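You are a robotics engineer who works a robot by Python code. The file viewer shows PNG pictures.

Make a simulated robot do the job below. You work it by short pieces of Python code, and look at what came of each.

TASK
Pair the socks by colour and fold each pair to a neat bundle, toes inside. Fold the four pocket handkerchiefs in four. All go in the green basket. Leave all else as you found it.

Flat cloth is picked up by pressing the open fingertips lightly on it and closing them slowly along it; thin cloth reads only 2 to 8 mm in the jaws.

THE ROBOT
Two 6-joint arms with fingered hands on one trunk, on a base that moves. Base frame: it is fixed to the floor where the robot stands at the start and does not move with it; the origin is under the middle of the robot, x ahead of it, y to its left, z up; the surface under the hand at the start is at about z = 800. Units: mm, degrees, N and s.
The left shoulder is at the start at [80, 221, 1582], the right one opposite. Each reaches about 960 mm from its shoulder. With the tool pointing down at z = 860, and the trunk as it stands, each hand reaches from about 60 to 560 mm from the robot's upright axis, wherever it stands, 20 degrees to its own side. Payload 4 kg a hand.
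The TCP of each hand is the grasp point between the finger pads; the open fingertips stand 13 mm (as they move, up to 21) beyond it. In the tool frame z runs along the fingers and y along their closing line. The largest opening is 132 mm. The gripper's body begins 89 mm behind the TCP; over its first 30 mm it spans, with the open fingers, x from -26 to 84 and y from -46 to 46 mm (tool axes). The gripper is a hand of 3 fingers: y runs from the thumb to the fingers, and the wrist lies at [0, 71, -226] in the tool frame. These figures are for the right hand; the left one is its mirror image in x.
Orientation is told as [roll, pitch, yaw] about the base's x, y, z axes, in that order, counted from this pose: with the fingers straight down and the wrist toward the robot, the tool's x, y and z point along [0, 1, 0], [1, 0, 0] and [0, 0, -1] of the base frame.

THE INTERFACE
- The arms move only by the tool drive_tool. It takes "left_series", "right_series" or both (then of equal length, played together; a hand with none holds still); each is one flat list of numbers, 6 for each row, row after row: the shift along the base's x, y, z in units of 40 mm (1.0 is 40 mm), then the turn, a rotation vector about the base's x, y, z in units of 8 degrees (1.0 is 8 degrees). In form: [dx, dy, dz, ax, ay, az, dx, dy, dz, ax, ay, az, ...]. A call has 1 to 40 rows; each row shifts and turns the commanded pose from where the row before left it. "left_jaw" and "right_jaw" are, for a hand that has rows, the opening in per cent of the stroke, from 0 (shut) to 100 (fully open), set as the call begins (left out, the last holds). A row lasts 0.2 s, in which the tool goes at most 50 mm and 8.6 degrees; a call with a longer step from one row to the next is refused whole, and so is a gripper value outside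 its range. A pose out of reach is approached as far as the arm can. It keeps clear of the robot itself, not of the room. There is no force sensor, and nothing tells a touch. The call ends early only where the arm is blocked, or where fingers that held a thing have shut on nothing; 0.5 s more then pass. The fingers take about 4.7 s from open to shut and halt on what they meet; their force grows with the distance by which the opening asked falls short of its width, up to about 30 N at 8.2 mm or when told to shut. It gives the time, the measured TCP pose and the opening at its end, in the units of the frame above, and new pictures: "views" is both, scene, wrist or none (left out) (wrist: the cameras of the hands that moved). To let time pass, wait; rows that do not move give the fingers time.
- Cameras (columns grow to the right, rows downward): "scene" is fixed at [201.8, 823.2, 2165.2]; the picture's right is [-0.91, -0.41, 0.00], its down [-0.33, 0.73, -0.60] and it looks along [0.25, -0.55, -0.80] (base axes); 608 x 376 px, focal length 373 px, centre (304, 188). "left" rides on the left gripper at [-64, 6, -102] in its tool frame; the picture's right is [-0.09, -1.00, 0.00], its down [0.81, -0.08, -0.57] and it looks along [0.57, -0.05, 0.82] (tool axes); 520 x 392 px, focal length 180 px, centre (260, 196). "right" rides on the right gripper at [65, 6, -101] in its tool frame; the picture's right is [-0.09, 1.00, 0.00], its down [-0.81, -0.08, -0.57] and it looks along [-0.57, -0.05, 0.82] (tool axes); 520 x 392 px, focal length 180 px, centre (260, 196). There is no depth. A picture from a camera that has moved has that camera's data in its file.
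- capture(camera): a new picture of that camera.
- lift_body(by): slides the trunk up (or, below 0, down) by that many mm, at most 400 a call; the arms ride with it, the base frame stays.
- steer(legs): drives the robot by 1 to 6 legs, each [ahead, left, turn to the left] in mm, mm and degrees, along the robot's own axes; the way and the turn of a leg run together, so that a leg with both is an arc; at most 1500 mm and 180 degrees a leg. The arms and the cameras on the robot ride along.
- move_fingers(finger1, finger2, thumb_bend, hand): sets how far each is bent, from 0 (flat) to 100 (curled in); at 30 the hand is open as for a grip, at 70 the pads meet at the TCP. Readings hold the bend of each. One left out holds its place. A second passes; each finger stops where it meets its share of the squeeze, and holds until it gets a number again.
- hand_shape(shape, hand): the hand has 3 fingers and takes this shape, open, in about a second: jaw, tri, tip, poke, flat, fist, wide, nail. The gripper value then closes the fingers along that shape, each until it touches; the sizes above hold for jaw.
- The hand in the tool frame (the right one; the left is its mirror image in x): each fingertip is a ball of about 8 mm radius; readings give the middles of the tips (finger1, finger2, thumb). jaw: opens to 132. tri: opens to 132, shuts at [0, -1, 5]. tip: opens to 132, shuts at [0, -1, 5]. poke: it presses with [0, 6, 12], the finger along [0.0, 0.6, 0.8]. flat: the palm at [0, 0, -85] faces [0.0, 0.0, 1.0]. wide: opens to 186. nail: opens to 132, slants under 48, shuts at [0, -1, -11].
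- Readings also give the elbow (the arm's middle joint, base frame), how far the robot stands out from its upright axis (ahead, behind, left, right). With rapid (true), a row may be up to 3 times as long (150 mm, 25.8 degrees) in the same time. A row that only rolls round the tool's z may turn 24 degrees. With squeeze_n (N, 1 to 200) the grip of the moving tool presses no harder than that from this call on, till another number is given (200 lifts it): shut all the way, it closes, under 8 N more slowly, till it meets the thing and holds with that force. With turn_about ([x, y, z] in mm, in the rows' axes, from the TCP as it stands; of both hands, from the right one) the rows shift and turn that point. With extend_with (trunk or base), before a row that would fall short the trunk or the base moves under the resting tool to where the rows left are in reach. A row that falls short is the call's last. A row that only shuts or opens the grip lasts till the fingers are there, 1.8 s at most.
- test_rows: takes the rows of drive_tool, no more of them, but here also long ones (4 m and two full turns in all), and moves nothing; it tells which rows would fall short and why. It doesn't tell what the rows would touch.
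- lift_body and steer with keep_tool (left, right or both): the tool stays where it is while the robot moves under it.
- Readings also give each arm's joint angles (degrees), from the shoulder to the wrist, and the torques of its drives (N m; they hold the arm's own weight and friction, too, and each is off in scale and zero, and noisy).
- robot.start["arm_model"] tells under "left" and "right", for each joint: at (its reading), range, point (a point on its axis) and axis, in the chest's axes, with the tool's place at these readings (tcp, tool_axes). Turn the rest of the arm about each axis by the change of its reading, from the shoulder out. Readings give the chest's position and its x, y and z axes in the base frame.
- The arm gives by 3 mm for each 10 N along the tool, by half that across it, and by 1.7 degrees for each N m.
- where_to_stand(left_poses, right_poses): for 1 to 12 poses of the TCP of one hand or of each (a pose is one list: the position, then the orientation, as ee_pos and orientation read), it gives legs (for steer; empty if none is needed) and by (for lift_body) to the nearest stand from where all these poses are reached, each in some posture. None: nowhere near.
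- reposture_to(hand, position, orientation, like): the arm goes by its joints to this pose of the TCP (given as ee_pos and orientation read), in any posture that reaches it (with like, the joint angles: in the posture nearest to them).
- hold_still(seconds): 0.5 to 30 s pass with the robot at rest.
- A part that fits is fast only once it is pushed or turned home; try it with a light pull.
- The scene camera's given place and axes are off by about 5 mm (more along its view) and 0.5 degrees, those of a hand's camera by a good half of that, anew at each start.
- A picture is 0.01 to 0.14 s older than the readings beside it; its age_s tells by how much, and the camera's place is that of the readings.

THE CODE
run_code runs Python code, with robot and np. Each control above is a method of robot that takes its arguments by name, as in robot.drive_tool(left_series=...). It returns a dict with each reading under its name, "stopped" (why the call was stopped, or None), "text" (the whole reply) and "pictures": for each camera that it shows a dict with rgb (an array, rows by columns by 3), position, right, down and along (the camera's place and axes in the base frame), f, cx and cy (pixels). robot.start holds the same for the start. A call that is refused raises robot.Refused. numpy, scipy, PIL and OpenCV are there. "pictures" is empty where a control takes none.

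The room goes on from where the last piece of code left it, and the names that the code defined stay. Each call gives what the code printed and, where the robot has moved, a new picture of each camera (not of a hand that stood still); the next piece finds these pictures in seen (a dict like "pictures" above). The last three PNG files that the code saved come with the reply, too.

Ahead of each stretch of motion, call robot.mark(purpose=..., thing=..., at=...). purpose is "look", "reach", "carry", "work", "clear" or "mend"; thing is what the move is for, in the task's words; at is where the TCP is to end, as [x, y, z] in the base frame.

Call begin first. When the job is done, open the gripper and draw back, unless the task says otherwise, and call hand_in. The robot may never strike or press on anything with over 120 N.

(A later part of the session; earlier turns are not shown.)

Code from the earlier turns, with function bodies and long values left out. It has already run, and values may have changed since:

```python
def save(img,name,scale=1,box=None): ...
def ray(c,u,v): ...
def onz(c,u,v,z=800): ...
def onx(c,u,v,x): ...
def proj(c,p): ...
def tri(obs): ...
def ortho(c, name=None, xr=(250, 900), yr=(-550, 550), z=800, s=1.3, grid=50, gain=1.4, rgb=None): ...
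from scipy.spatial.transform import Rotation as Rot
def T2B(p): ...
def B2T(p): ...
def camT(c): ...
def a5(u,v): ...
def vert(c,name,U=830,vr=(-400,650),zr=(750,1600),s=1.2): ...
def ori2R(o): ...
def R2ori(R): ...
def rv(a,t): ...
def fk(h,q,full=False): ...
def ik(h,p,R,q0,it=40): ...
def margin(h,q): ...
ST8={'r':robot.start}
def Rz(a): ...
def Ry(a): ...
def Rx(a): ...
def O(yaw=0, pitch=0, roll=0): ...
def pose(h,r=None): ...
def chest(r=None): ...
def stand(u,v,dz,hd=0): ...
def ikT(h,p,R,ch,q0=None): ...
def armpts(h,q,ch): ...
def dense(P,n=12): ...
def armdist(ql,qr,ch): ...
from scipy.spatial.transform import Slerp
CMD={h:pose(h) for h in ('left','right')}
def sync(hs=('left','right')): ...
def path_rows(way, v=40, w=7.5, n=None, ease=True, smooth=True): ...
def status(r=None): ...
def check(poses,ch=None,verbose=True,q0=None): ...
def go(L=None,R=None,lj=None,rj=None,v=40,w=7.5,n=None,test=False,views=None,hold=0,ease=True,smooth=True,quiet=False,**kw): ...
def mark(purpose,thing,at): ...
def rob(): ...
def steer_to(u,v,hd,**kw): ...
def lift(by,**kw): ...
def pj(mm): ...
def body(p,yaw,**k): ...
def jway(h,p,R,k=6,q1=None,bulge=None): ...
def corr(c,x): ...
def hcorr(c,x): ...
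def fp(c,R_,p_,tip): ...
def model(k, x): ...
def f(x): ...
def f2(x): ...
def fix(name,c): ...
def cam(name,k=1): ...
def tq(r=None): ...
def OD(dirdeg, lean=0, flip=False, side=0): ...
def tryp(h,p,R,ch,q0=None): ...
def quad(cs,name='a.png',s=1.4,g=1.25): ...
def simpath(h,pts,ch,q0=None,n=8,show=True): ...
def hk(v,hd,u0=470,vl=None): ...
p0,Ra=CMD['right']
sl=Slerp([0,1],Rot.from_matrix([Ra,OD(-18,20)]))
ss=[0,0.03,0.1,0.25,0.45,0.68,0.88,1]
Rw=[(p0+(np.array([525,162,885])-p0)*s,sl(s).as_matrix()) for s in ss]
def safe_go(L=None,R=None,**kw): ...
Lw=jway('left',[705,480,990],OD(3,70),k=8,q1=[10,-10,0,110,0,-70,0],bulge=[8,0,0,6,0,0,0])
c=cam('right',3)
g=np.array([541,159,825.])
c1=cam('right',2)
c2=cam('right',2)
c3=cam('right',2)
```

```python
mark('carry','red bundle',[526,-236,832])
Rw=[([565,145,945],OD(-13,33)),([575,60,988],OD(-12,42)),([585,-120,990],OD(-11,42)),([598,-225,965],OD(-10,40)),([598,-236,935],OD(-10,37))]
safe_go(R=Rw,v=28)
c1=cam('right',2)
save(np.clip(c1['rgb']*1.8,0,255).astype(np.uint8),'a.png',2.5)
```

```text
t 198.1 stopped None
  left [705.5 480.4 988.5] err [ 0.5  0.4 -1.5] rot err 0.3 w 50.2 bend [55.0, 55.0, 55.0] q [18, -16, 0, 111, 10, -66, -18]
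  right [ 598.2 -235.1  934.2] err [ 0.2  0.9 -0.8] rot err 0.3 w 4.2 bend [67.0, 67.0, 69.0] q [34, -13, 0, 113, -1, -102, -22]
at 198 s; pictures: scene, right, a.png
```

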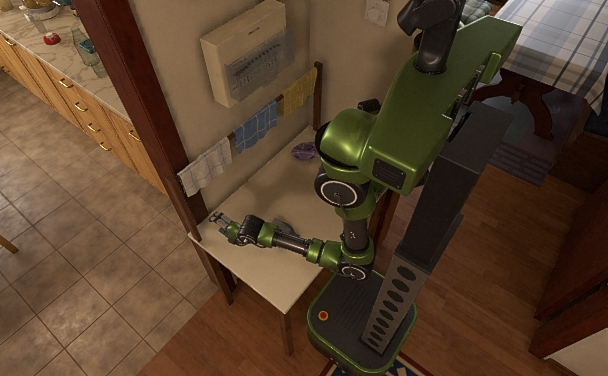

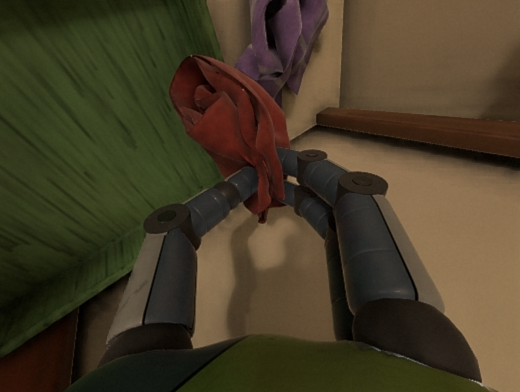

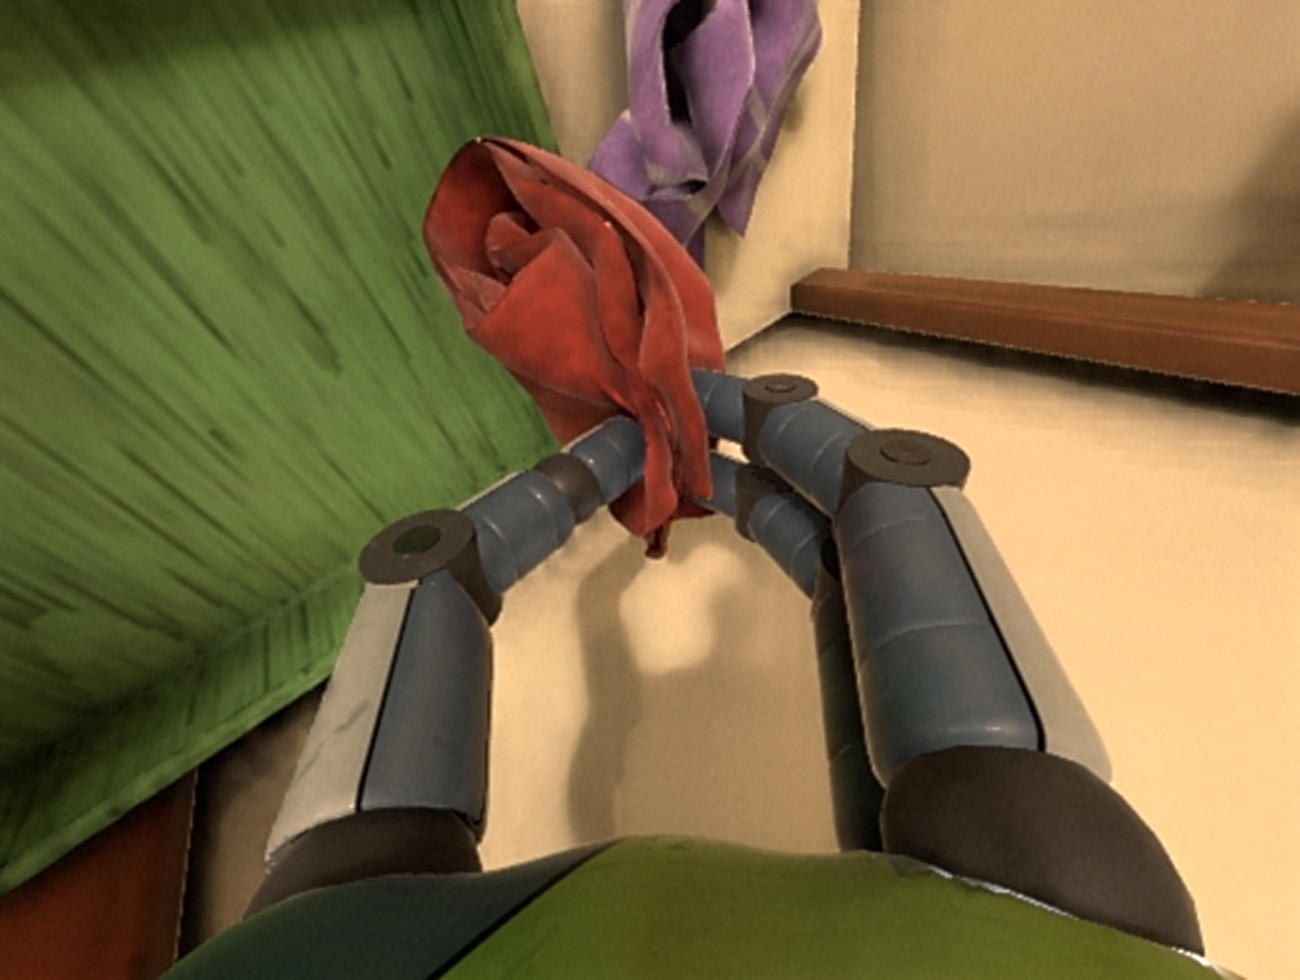

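```python
safe_go(R=[([586,-236,908],OD(-10,37)),([555,-236,866],OD(-10,35)),([532,-236,842],OD(-10,33)),([520,-236,831],OD(-10,32))],v=14);tq()
c1=cam('right',2)
mark('clear','red bundle',[490,-236,900])
go(R=[([518,-236,832],None)],rj=pj(30),n=1,hold=4,quiet=True)
c2=cam('right',2)
safe_go(R=[([498,-234,858],None),([505,-215,925],OD(-10,32))],v=20,quiet=True)
c3=cam('right',2);quad([c1,c2,c3,c3],g=1.8)
ortho(c3,'b.png',xr=(420,680),yr=(-340,-100),z=820,s=3.2,gain=1.8,grid=20)
```

```text
t 200.8 stopped None
  left [705.5 480.5 988.4] err [ 0.5  0.5 -1.6] rot err 0.3 w 50.2 bend [55.0, 55.0, 55.0] q [18, -16, 0, 111, 10, -66, -18]
  right [ 519.5 -234.7  830.8] err [-0.5  1.3 -0.2] rot err 0.1 w 4.2 bend [67.0, 67.0, 69.0] q [41, -18, 0, 101, -4, -89, -30]
    left tq [-1.46, 3.45, 0.08, 8.05, 0.14, 0.58, 0.1] tips [[-11.8, 33.3, 5.2], [12.3, 32.9, 4.8], [0.2, -33.3, 4.1]]
    right tq [0.29, 1.01, -0.1, 4.75, -0.19, -0.33, 0.04] tips [[12.5, 12.9, 5.7], [-12.1, 12.3, 6.5], [-0.1, -8.2, 3.0]]
at 206 s; pictures: scene, right, a.png, b.png
```

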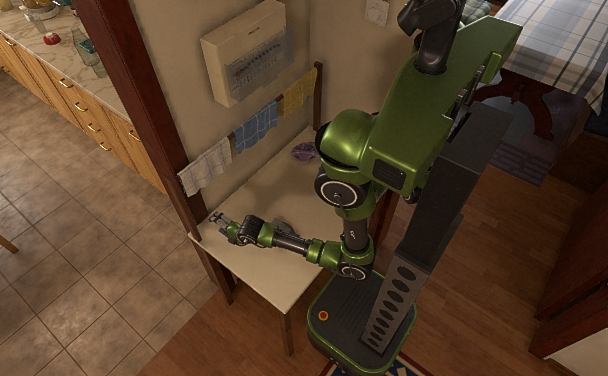

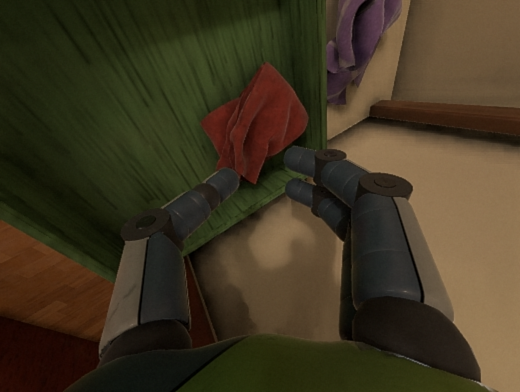

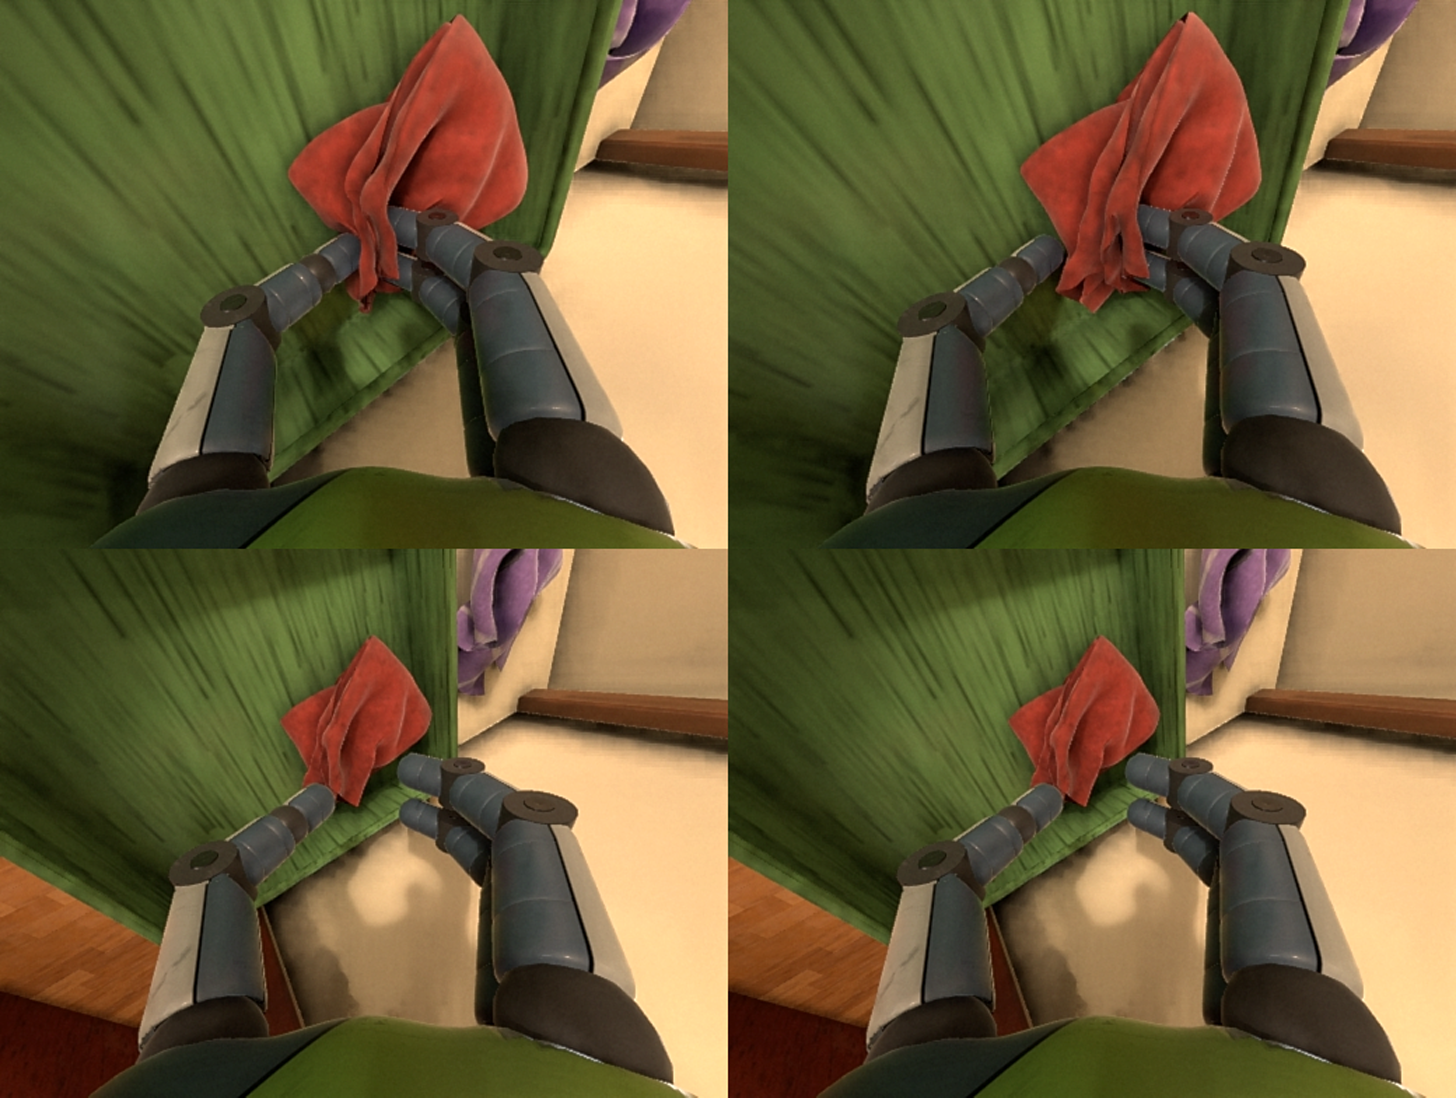

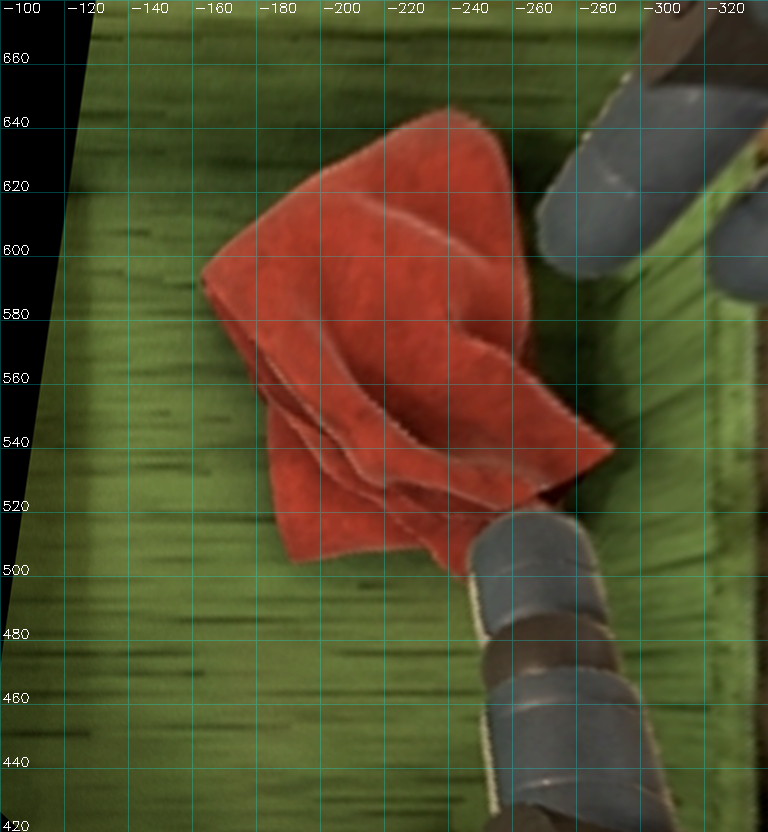

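```python
mark('reach','grey bundle',[535,295,825])
Rw=[([510,-100,935],OD(-12,30)),([515,150,925],OD(-15,24)),([518,295,884],OD(-17,20))]
Lw=[([705,490,990],None),([700,520,990],None),([695,545,990],OD(8,70))]
_,ps=path_rows({'left':Lw,'right':Rw});check(ps)
safe_go(Lw,Rw,rj=pj(54))
c=cam('right',3)
save(np.clip(c['rgb']*1.6,0,255).astype(np.uint8),'a.png',3,(80,0,480,300))
ortho(c,'b.png',xr=(460,700),yr=(180,400),z=818,s=3.6,gain=1.5,grid=20)
```

```text
check rows 14 err {'left': np.float64(0.1), 'right': np.float64(0.2)} margin {'left': 35, 'right': 6} armdist 195 {'left': [25, -15, 0, 111, 10, -67, -20], 'right': [-54, 7, 0, 86, 19, -98, 74]}
check rows 14 err {'left': np.float64(0.1), 'right': np.float64(0.2)} margin {'left': 35, 'right': 6} armdist 195 {'left': [25, -15, 0, 111, 10, -67, -20], 'right': [-54, 7, 0, 86, 19, -98, 74]}
NOT MOVED
 right hand would fall short: row 1, 2, 3, 4, 5, 6, 7, 8, 9, 10, 11, 12, 13, 14 (row 1: the arm would meet the robot's body; short by 20.0 mm and 0.0 degrees; another posture of the arm reaches the last pose; with extend_with the robot looks for a place from which the rows are in reach)
left fingertips at the last pose, as now bent (base frame): [[820.0, 352.0, 1018.0], [822.0, 376.0, 1018.0], [797.0, 366.0, 955.0]]
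right fingertips at the last pose, as now bent (base frame): [[599.0, 163.0, 886.0], [588.0, 142.0, 887.0], [555.0, 176.0, 870.0]]
Traceback (most recent call last):
  File "code58", line 6, in <module>
    safe_go(Lw,Rw,rj=pj(54))
    ~~~~~~~^^^^^^^^^^^^^^^^^
  File "code54", line 9, in safe_go
    check(poses);print('NOT MOVED\n',t);raise RuntimeError('short')
                                        ^^^^^^^^^^^^^^^^^^^^^^^^^^^
RuntimeError: short
at 206 s; pictures: scene
```

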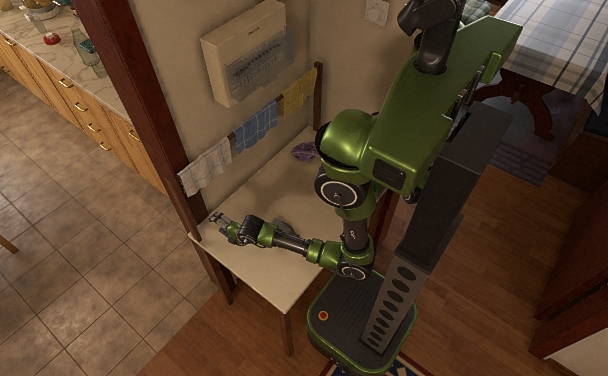

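```python
print(B2T(ST8['r']['right_elbow']),ST8['r']['right_joint angles'])
Rw=[([545,-195,930],OD(-10,33)),([572,-60,935],OD(-12,33)),([545,150,920],OD(-15,26)),([518,295,884],OD(-17,20))]
Lw=[([705,481,990],None),([705,490,990],None),([700,520,990],None),([695,545,990],OD(8,70))]
safe_go(Lw,Rw,rj=pj(54))
c=cam('right',3)
save(np.clip(c['rgb']*1.6,0,255).astype(np.uint8),'a.png',3,(80,0,480,300))
ortho(c,'b.png',xr=(460,700),yr=(180,400),z=818,s=3.6,gain=1.5,grid=20)
```

```text
[ 166.72443128   16.96950249 1154.        ] [39.5, -23.9, 0.0, 120.6, -3.9, -103.2, -28.7]
t 209.2 stopped None
  left [695.8 545.7 988.3] err [ 0.8  0.7 -1.7] rot err 0.3 w 50.2 bend [55.0, 55.0, 55.0] q [28, -14, 0, 109, 12, -67, -23]
  right [517.7 295.9 883.6] err [-0.3  0.9 -0.4] rot err 0.1 w 53.6 bend [54.0, 54.0, 54.0] q [-55, 8, 0, 84, 19, -98, 75]
at 209 s; pictures: scene, right, left, a.png, b.png
```

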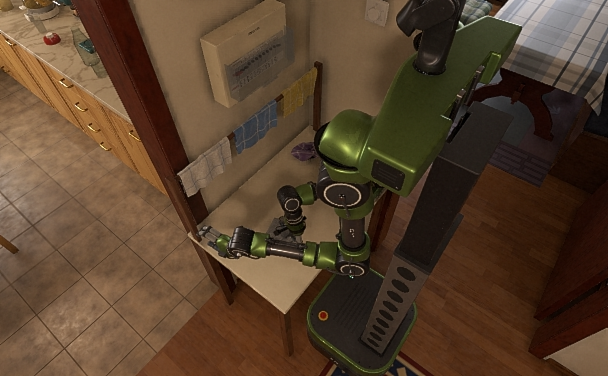

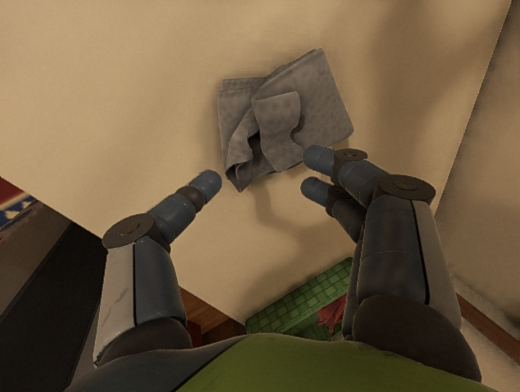

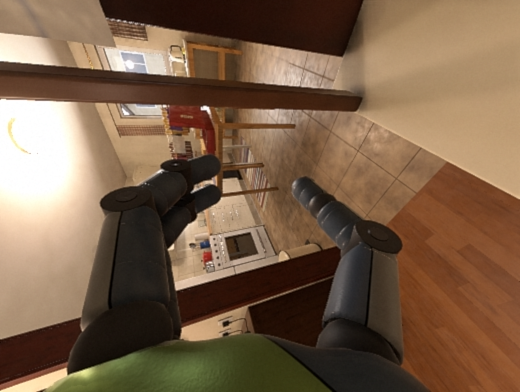

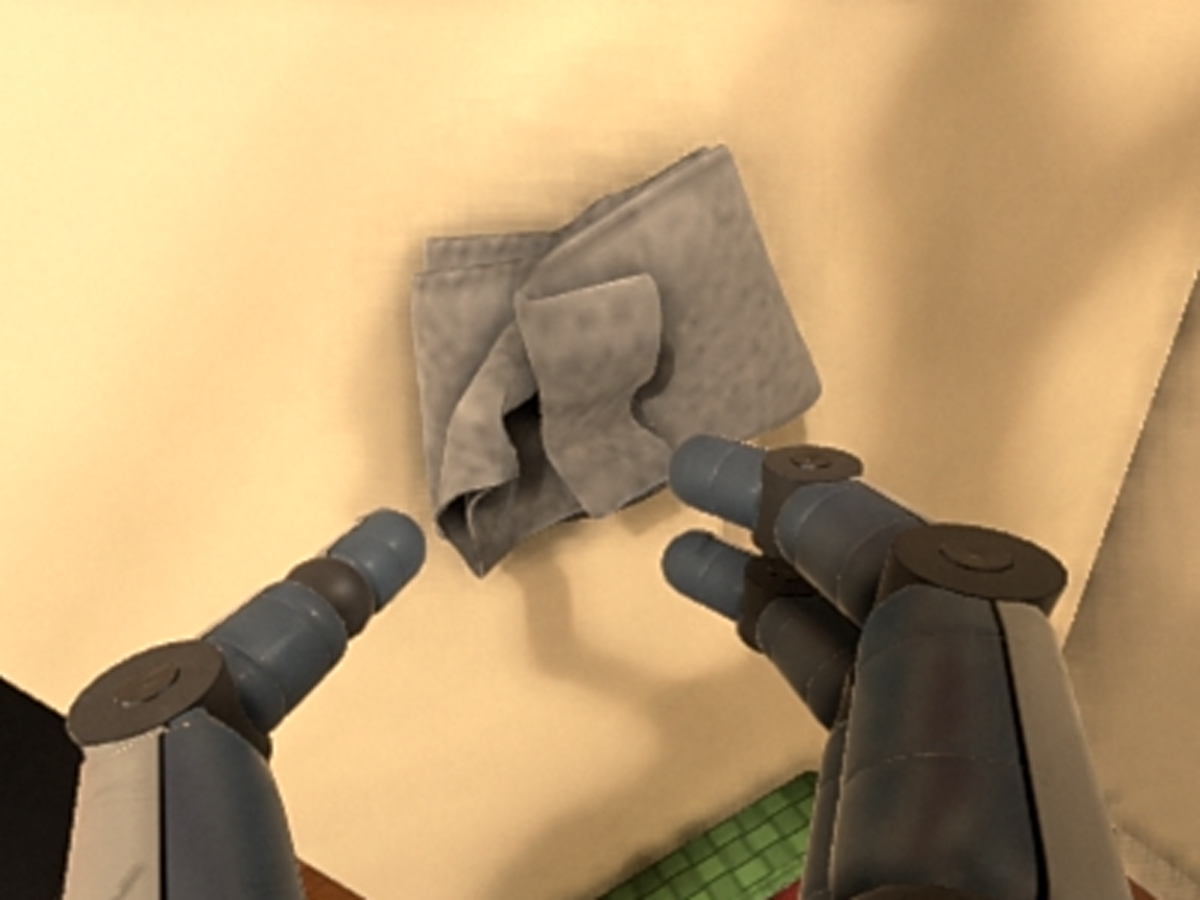

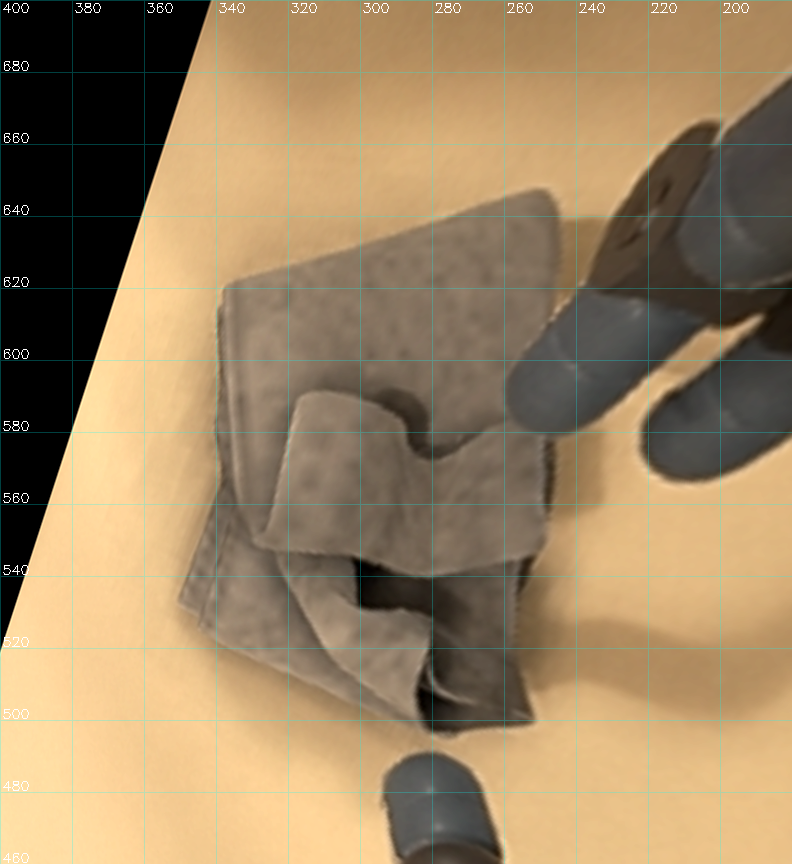

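```python
g=np.array([524,295,825.])
safe_go(R=[(g+[-6,1,22],OD(-12,20))],v=25,quiet=True,rj=pj(55))
go(R=[(g,None)],v=7,ease=False,quiet=True)
c1=cam('right',2)
go(R=[(None,None)],rj=0,n=1,hold=10);tq()
c2=cam('right',2)
mark('carry','grey bundle',[520,-112,831])
go(R=[(g+[14,-4,55],OD(-12,25))],v=12,quiet=True)
c3=cam('right',2);quad([c1,c2,c3,c3],g=1.5)
```

```text
t 217.7 stopped None
  left [695.5 545.9 988.4] err [ 0.5  0.9 -1.6] rot err 0.3 w 50.2 bend [55.0, 55.0, 55.0] q [28, -14, 0, 109, 12, -67, -23]
  right [523.8 296.5 825.3] err [-0.2  1.5  0.3] rot err 0.2 w 0.0 bend [68.0, 69.0, 70.0] q [-54, 10, 0, 72, 18, -89, 66]
    left tq [-1.42, 4.05, 0.06, 8.05, 0.2, 0.57, 0.09] tips [[-11.8, 33.3, 5.2], [12.3, 32.9, 4.8], [0.2, -33.3, 4.1]]
    right tq [-0.2, 9.69, -0.04, 4.47, 0.42, -0.23, -0.05] tips [[12.1, 12.3, 5.3], [-11.6, 8.8, 6.0], [0.3, -8.2, 4.3]]
at 221 s; pictures: scene, right, a.png
```

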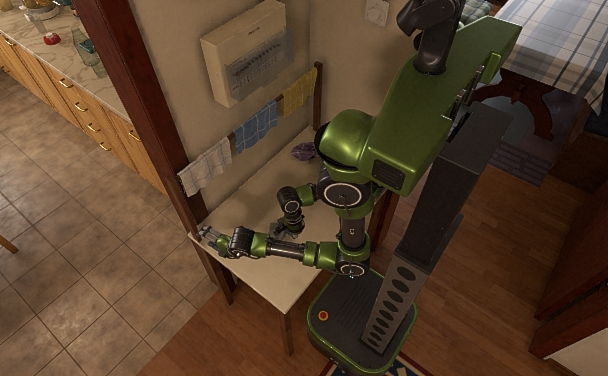

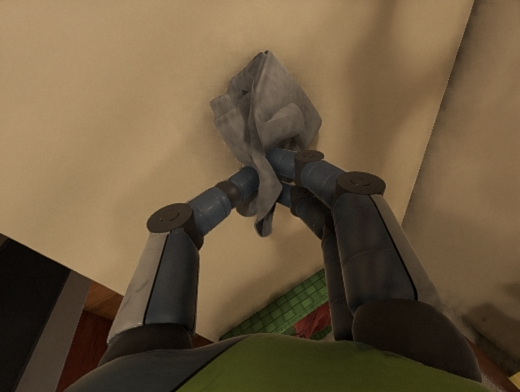

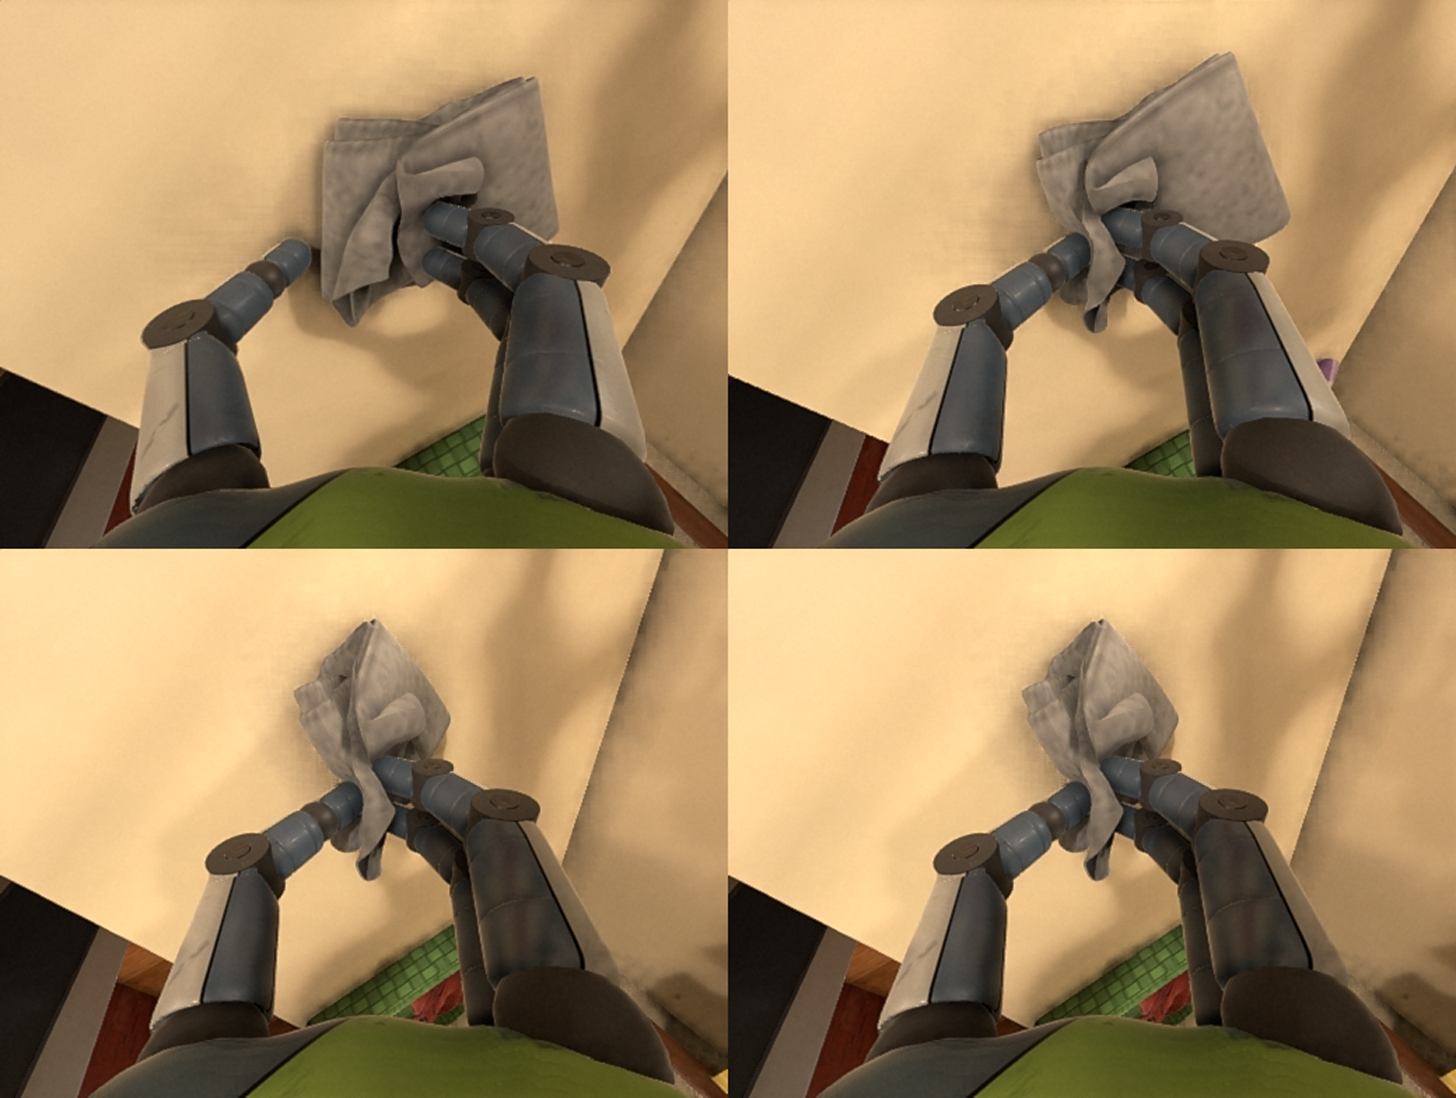

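```python
Rw=[([560,275,945],OD(-13,31)),([585,170,988],OD(-14,40)),([595,-40,990],OD(-14,42)),([598,-108,968],OD(-14,40)),([598,-114,937],OD(-14,37))]
safe_go(R=Rw,v=28)
c1=cam('right',2)
save(np.clip(c1['rgb']*1.8,0,255).astype(np.uint8),'a.png',2.2)
```

```text
t 225.2 stopped None
  left [695.5 545.9 988.4] err [ 0.5  0.9 -1.6] rot err 0.3 w 50.2 bend [55.0, 55.0, 55.0] q [28, -14, 0, 109, 12, -67, -23]
  right [ 597.9 -112.8  936.1] err [-0.1  1.2 -0.9] rot err 0.3 w 0.8 bend [68.0, 69.0, 71.0] q [8, -20, 0, 118, 0, -101, 7]
at 225 s; pictures: scene, right, a.png
```

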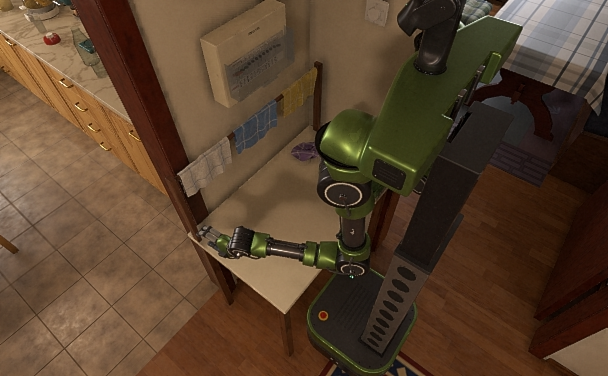

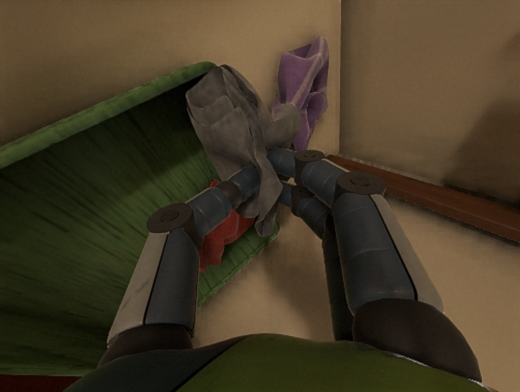

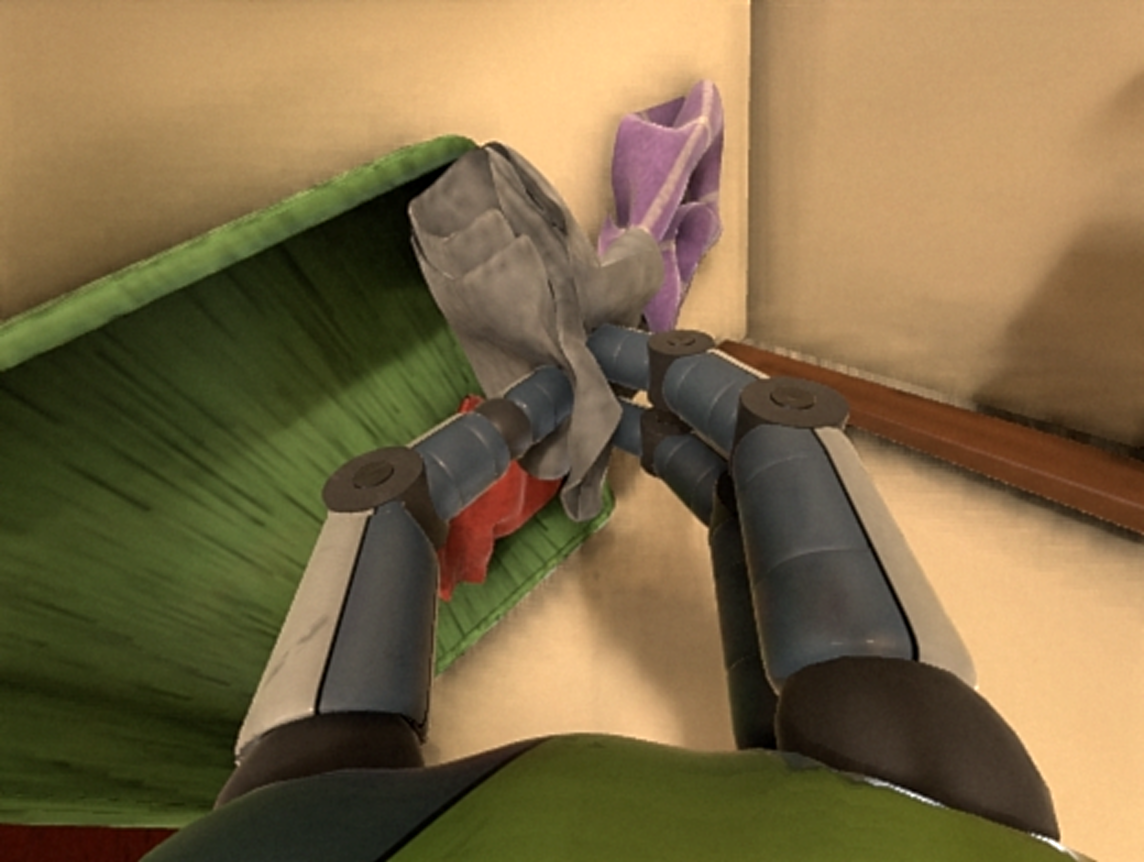

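```python
safe_go(R=[([584,-119,928],OD(-14,37)),([576,-119,900],OD(-14,36)),([550,-118,864],OD(-14,34)),([529,-117,842],OD(-14,32)),([517,-117,831],OD(-14,31))],v=14)
c1=cam('right',2)
mark('clear','grey bundle',[500,-110,920])
go(R=[([515,-117,832],None)],rj=pj(30),n=1,hold=4,quiet=True)
c2=cam('right',2)
safe_go(R=[([497,-114,858],None),([525,-105,935],OD(-10,30))],v=20,quiet=True)
c3=cam('right',3);quad([c1,c2,c3,c3],g=1.8)
ortho(c3,'b.png',xr=(420,680),yr=(-320,-20),z=820,s=3.2,gain=1.8,grid=20)
```

```text
t 228.1 stopped None
  left [695.5 546.  988.3] err [ 0.5  1.  -1.7] rot err 0.3 w 50.2 bend [55.0, 55.0, 55.0] q [28, -14, 0, 109, 12, -67, -23]
  right [ 517.  -115.6  830.8] err [-0.   1.4 -0.2] rot err 0.3 w 0.8 bend [68.0, 69.0, 70.0] q [13, -26, 0, 106, 0, -89, 2]
at 232 s; pictures: scene, right, a.png, b.png
```

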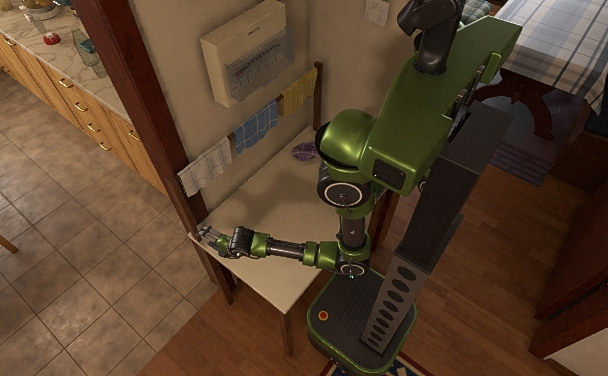

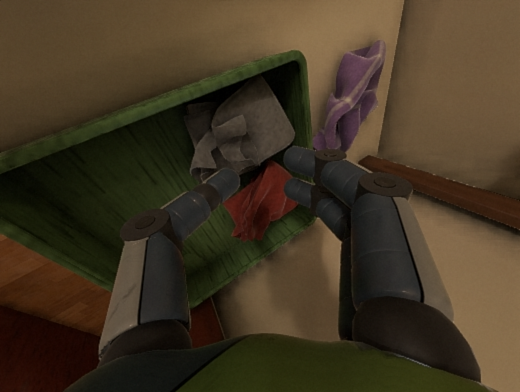

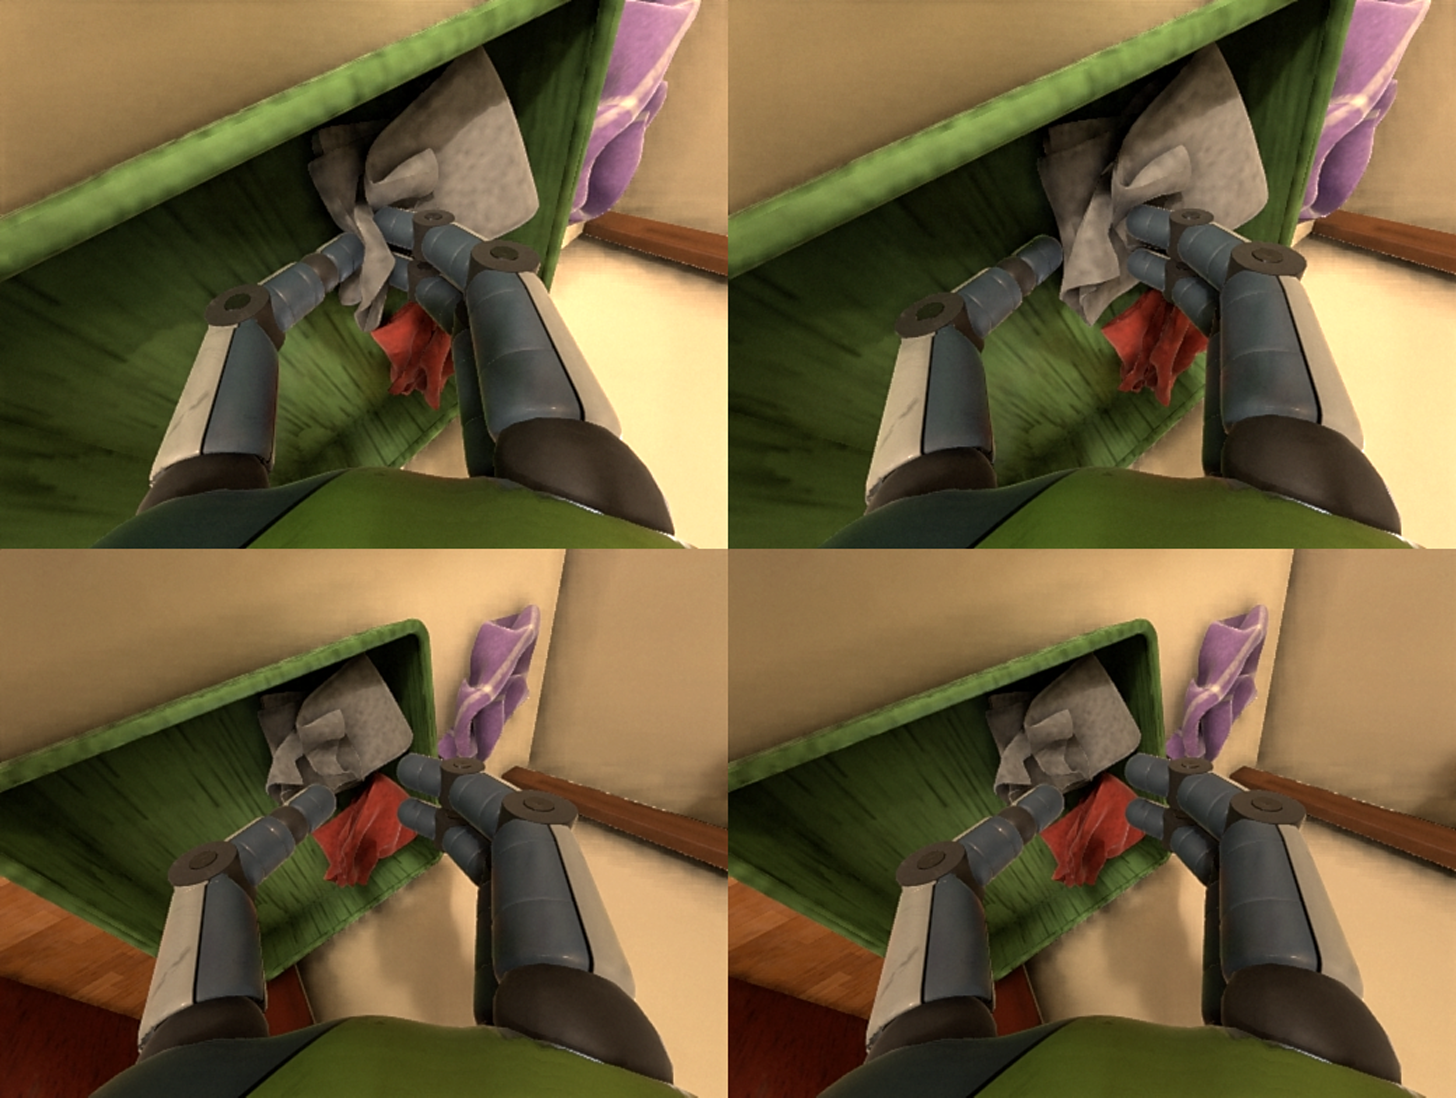

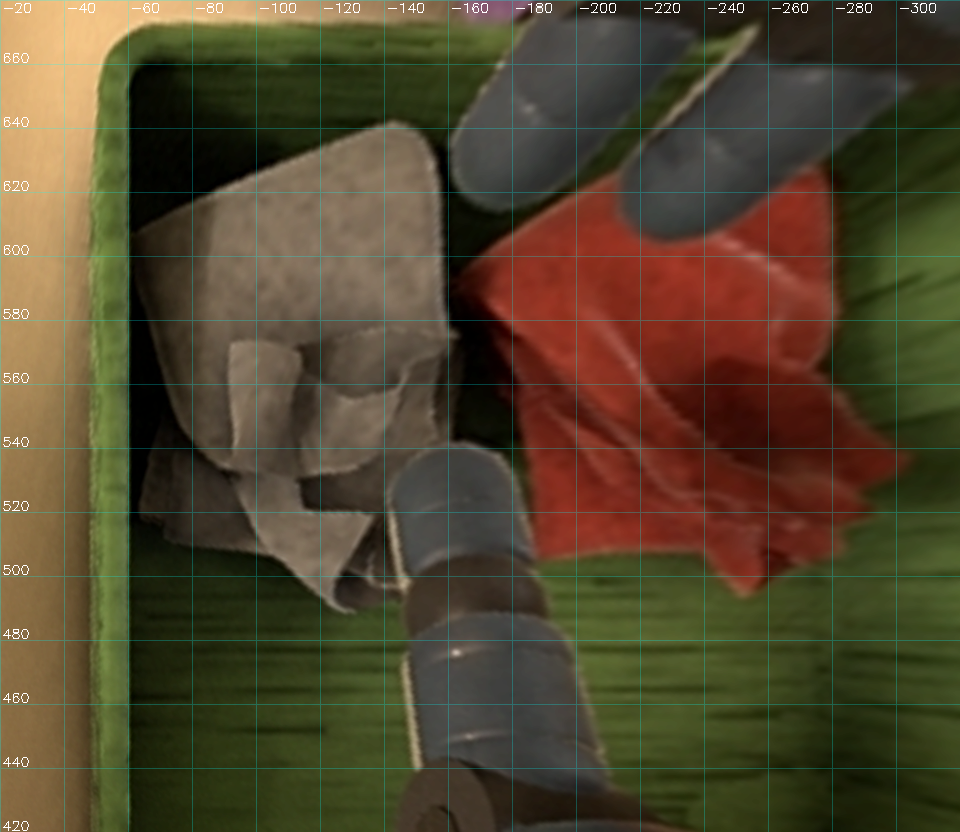

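```python
S=cam('scene',12)
save(np.clip(S['rgb']*1.7,0,255).astype(np.uint8),'a.png',9,(170,55,330,205))
vert(S,'b.png',U=815,vr=(-330,560),zr=(950,1300),s=1.7)
def hk2(v,vl,u0,hd=0):
    return [([715,v,1010],OD(hd,115)),([818,v,1060],OD(hd,122)),([700,v,1075],OD(hd,95)),([u0+20,vl,1075],OD(hd,62)),([u0+120,vl,940],OD(hd,50)),([u0,vl,822],OD(hd,40))]
for st,vc,vl in [((80,110,-70,0),100,130),((80,110,-30,0),100,130),((80,140,-70,0),100,140),((60,110,-70,0),100,130)]:
    ch=stand(*st);print(st,vc);al=[]
    for h,dv in (('left',100),('right',-100)):
        pts=hk2(vc+dv,vl+dv,520)
        q,_=ikT(h,*pts[-1],ch,[0,0,0,90,0,-70,0])
        al.append(simpath(h,pts[::-1],ch,q))
    print('    d',round(min(armdist(a,b,ch) for a,b in zip(*al))))
```

```text
(80, 110, -70, 0) 100
    left err 0 marg 15 maxstep 22 [[-23, -11, 91, -1, -81, 23], [-18, -1, 98, -4, -88, 18], [-28, -18, 132, -11, -94, 26], [-25, -6, 100, -29, -47, 35], [-18, 19, 48, -127, -23, 131], [-24, 2, 67, -101, -24, 108]]
    right err 0 marg 16 maxstep 32 [[-25, -10, 90, 1, -80, 25], [-19, -1, 97, -3, -87, 19], [-30, -18, 131, -10, -93, 28], [-17, -8, 103, -20, -42, 26], [-13, 16, 51, -137, -19, 142], [-17, -1, 69, -109, -17, 115]]
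    d 200
(80, 110, -30, 0) 100
    left err 0 marg 19 maxstep 22 [[-23, -9, 82, -1, -74, 23], [-18, -1, 91, -4, -81, 18], [-28, -20, 126, -11, -87, 27], [-25, -5, 93, -33, -41, 40], [-18, 27, 26, -145, -33, 152], [-24, 6, 54, -119, -27, 128]]
    right err 0 marg 11 maxstep 31 [[-25, -8, 81, 1, -73, 25], [-20, 0, 90, -3, -80, 20], [-30, -19, 125, -10, -86, 29], [-17, -8, 95, -23, -36, 30], [-13, 23, 32, -153, -29, 159], [-17, 4, 56, -131, -21, 138]]
    d 200
(80, 140, -70, 0) 100
    left err 0 marg 17 maxstep 19 [[-26, -10, 90, -1, -81, 26], [-21, 0, 97, -4, -88, 21], [-32, -17, 130, -12, -95, 29], [-29, -4, 98, -33, -49, 40], [-22, 21, 44, -124, -27, 130], [-28, 4, 64, -99, -28, 108]]
    right err 0 marg 15 maxstep 43 [[-21, -11, 91, 1, -79, 21], [-17, -2, 98, -2, -87, 17], [-26, -19, 132, -9, -92, 24], [-12, -9, 104, -14, -41, 18], [-9, 15, 53, -147, -16, 150], [-12, -2, 70, -118, -13, 122]]
    d 200
(60, 110, -70, 0) 100
    left err 0 marg 18 maxstep 24 [[-21, -8, 89, -1, -81, 22], [-17, 2, 95, -4, -87, 17], [-26, -15, 129, -10, -94, 24], [-24, -3, 97, -28, -46, 34], [-18, 23, 41, -133, -24, 137], [-23, 5, 63, -104, -23, 110]]
    right err 0 marg 19 maxstep 34 [[-23, -8, 87, 1, -80, 23], [-18, 2, 94, -2, -86, 19], [-28, -15, 128, -9, -94, 26], [-16, -5, 100, -19, -42, 24], [-12, 21, 45, -143, -20, 147], [-16, 3, 66, -112, -16, 118]]
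    d 200
at 232 s; pictures: a.png, b.png
```

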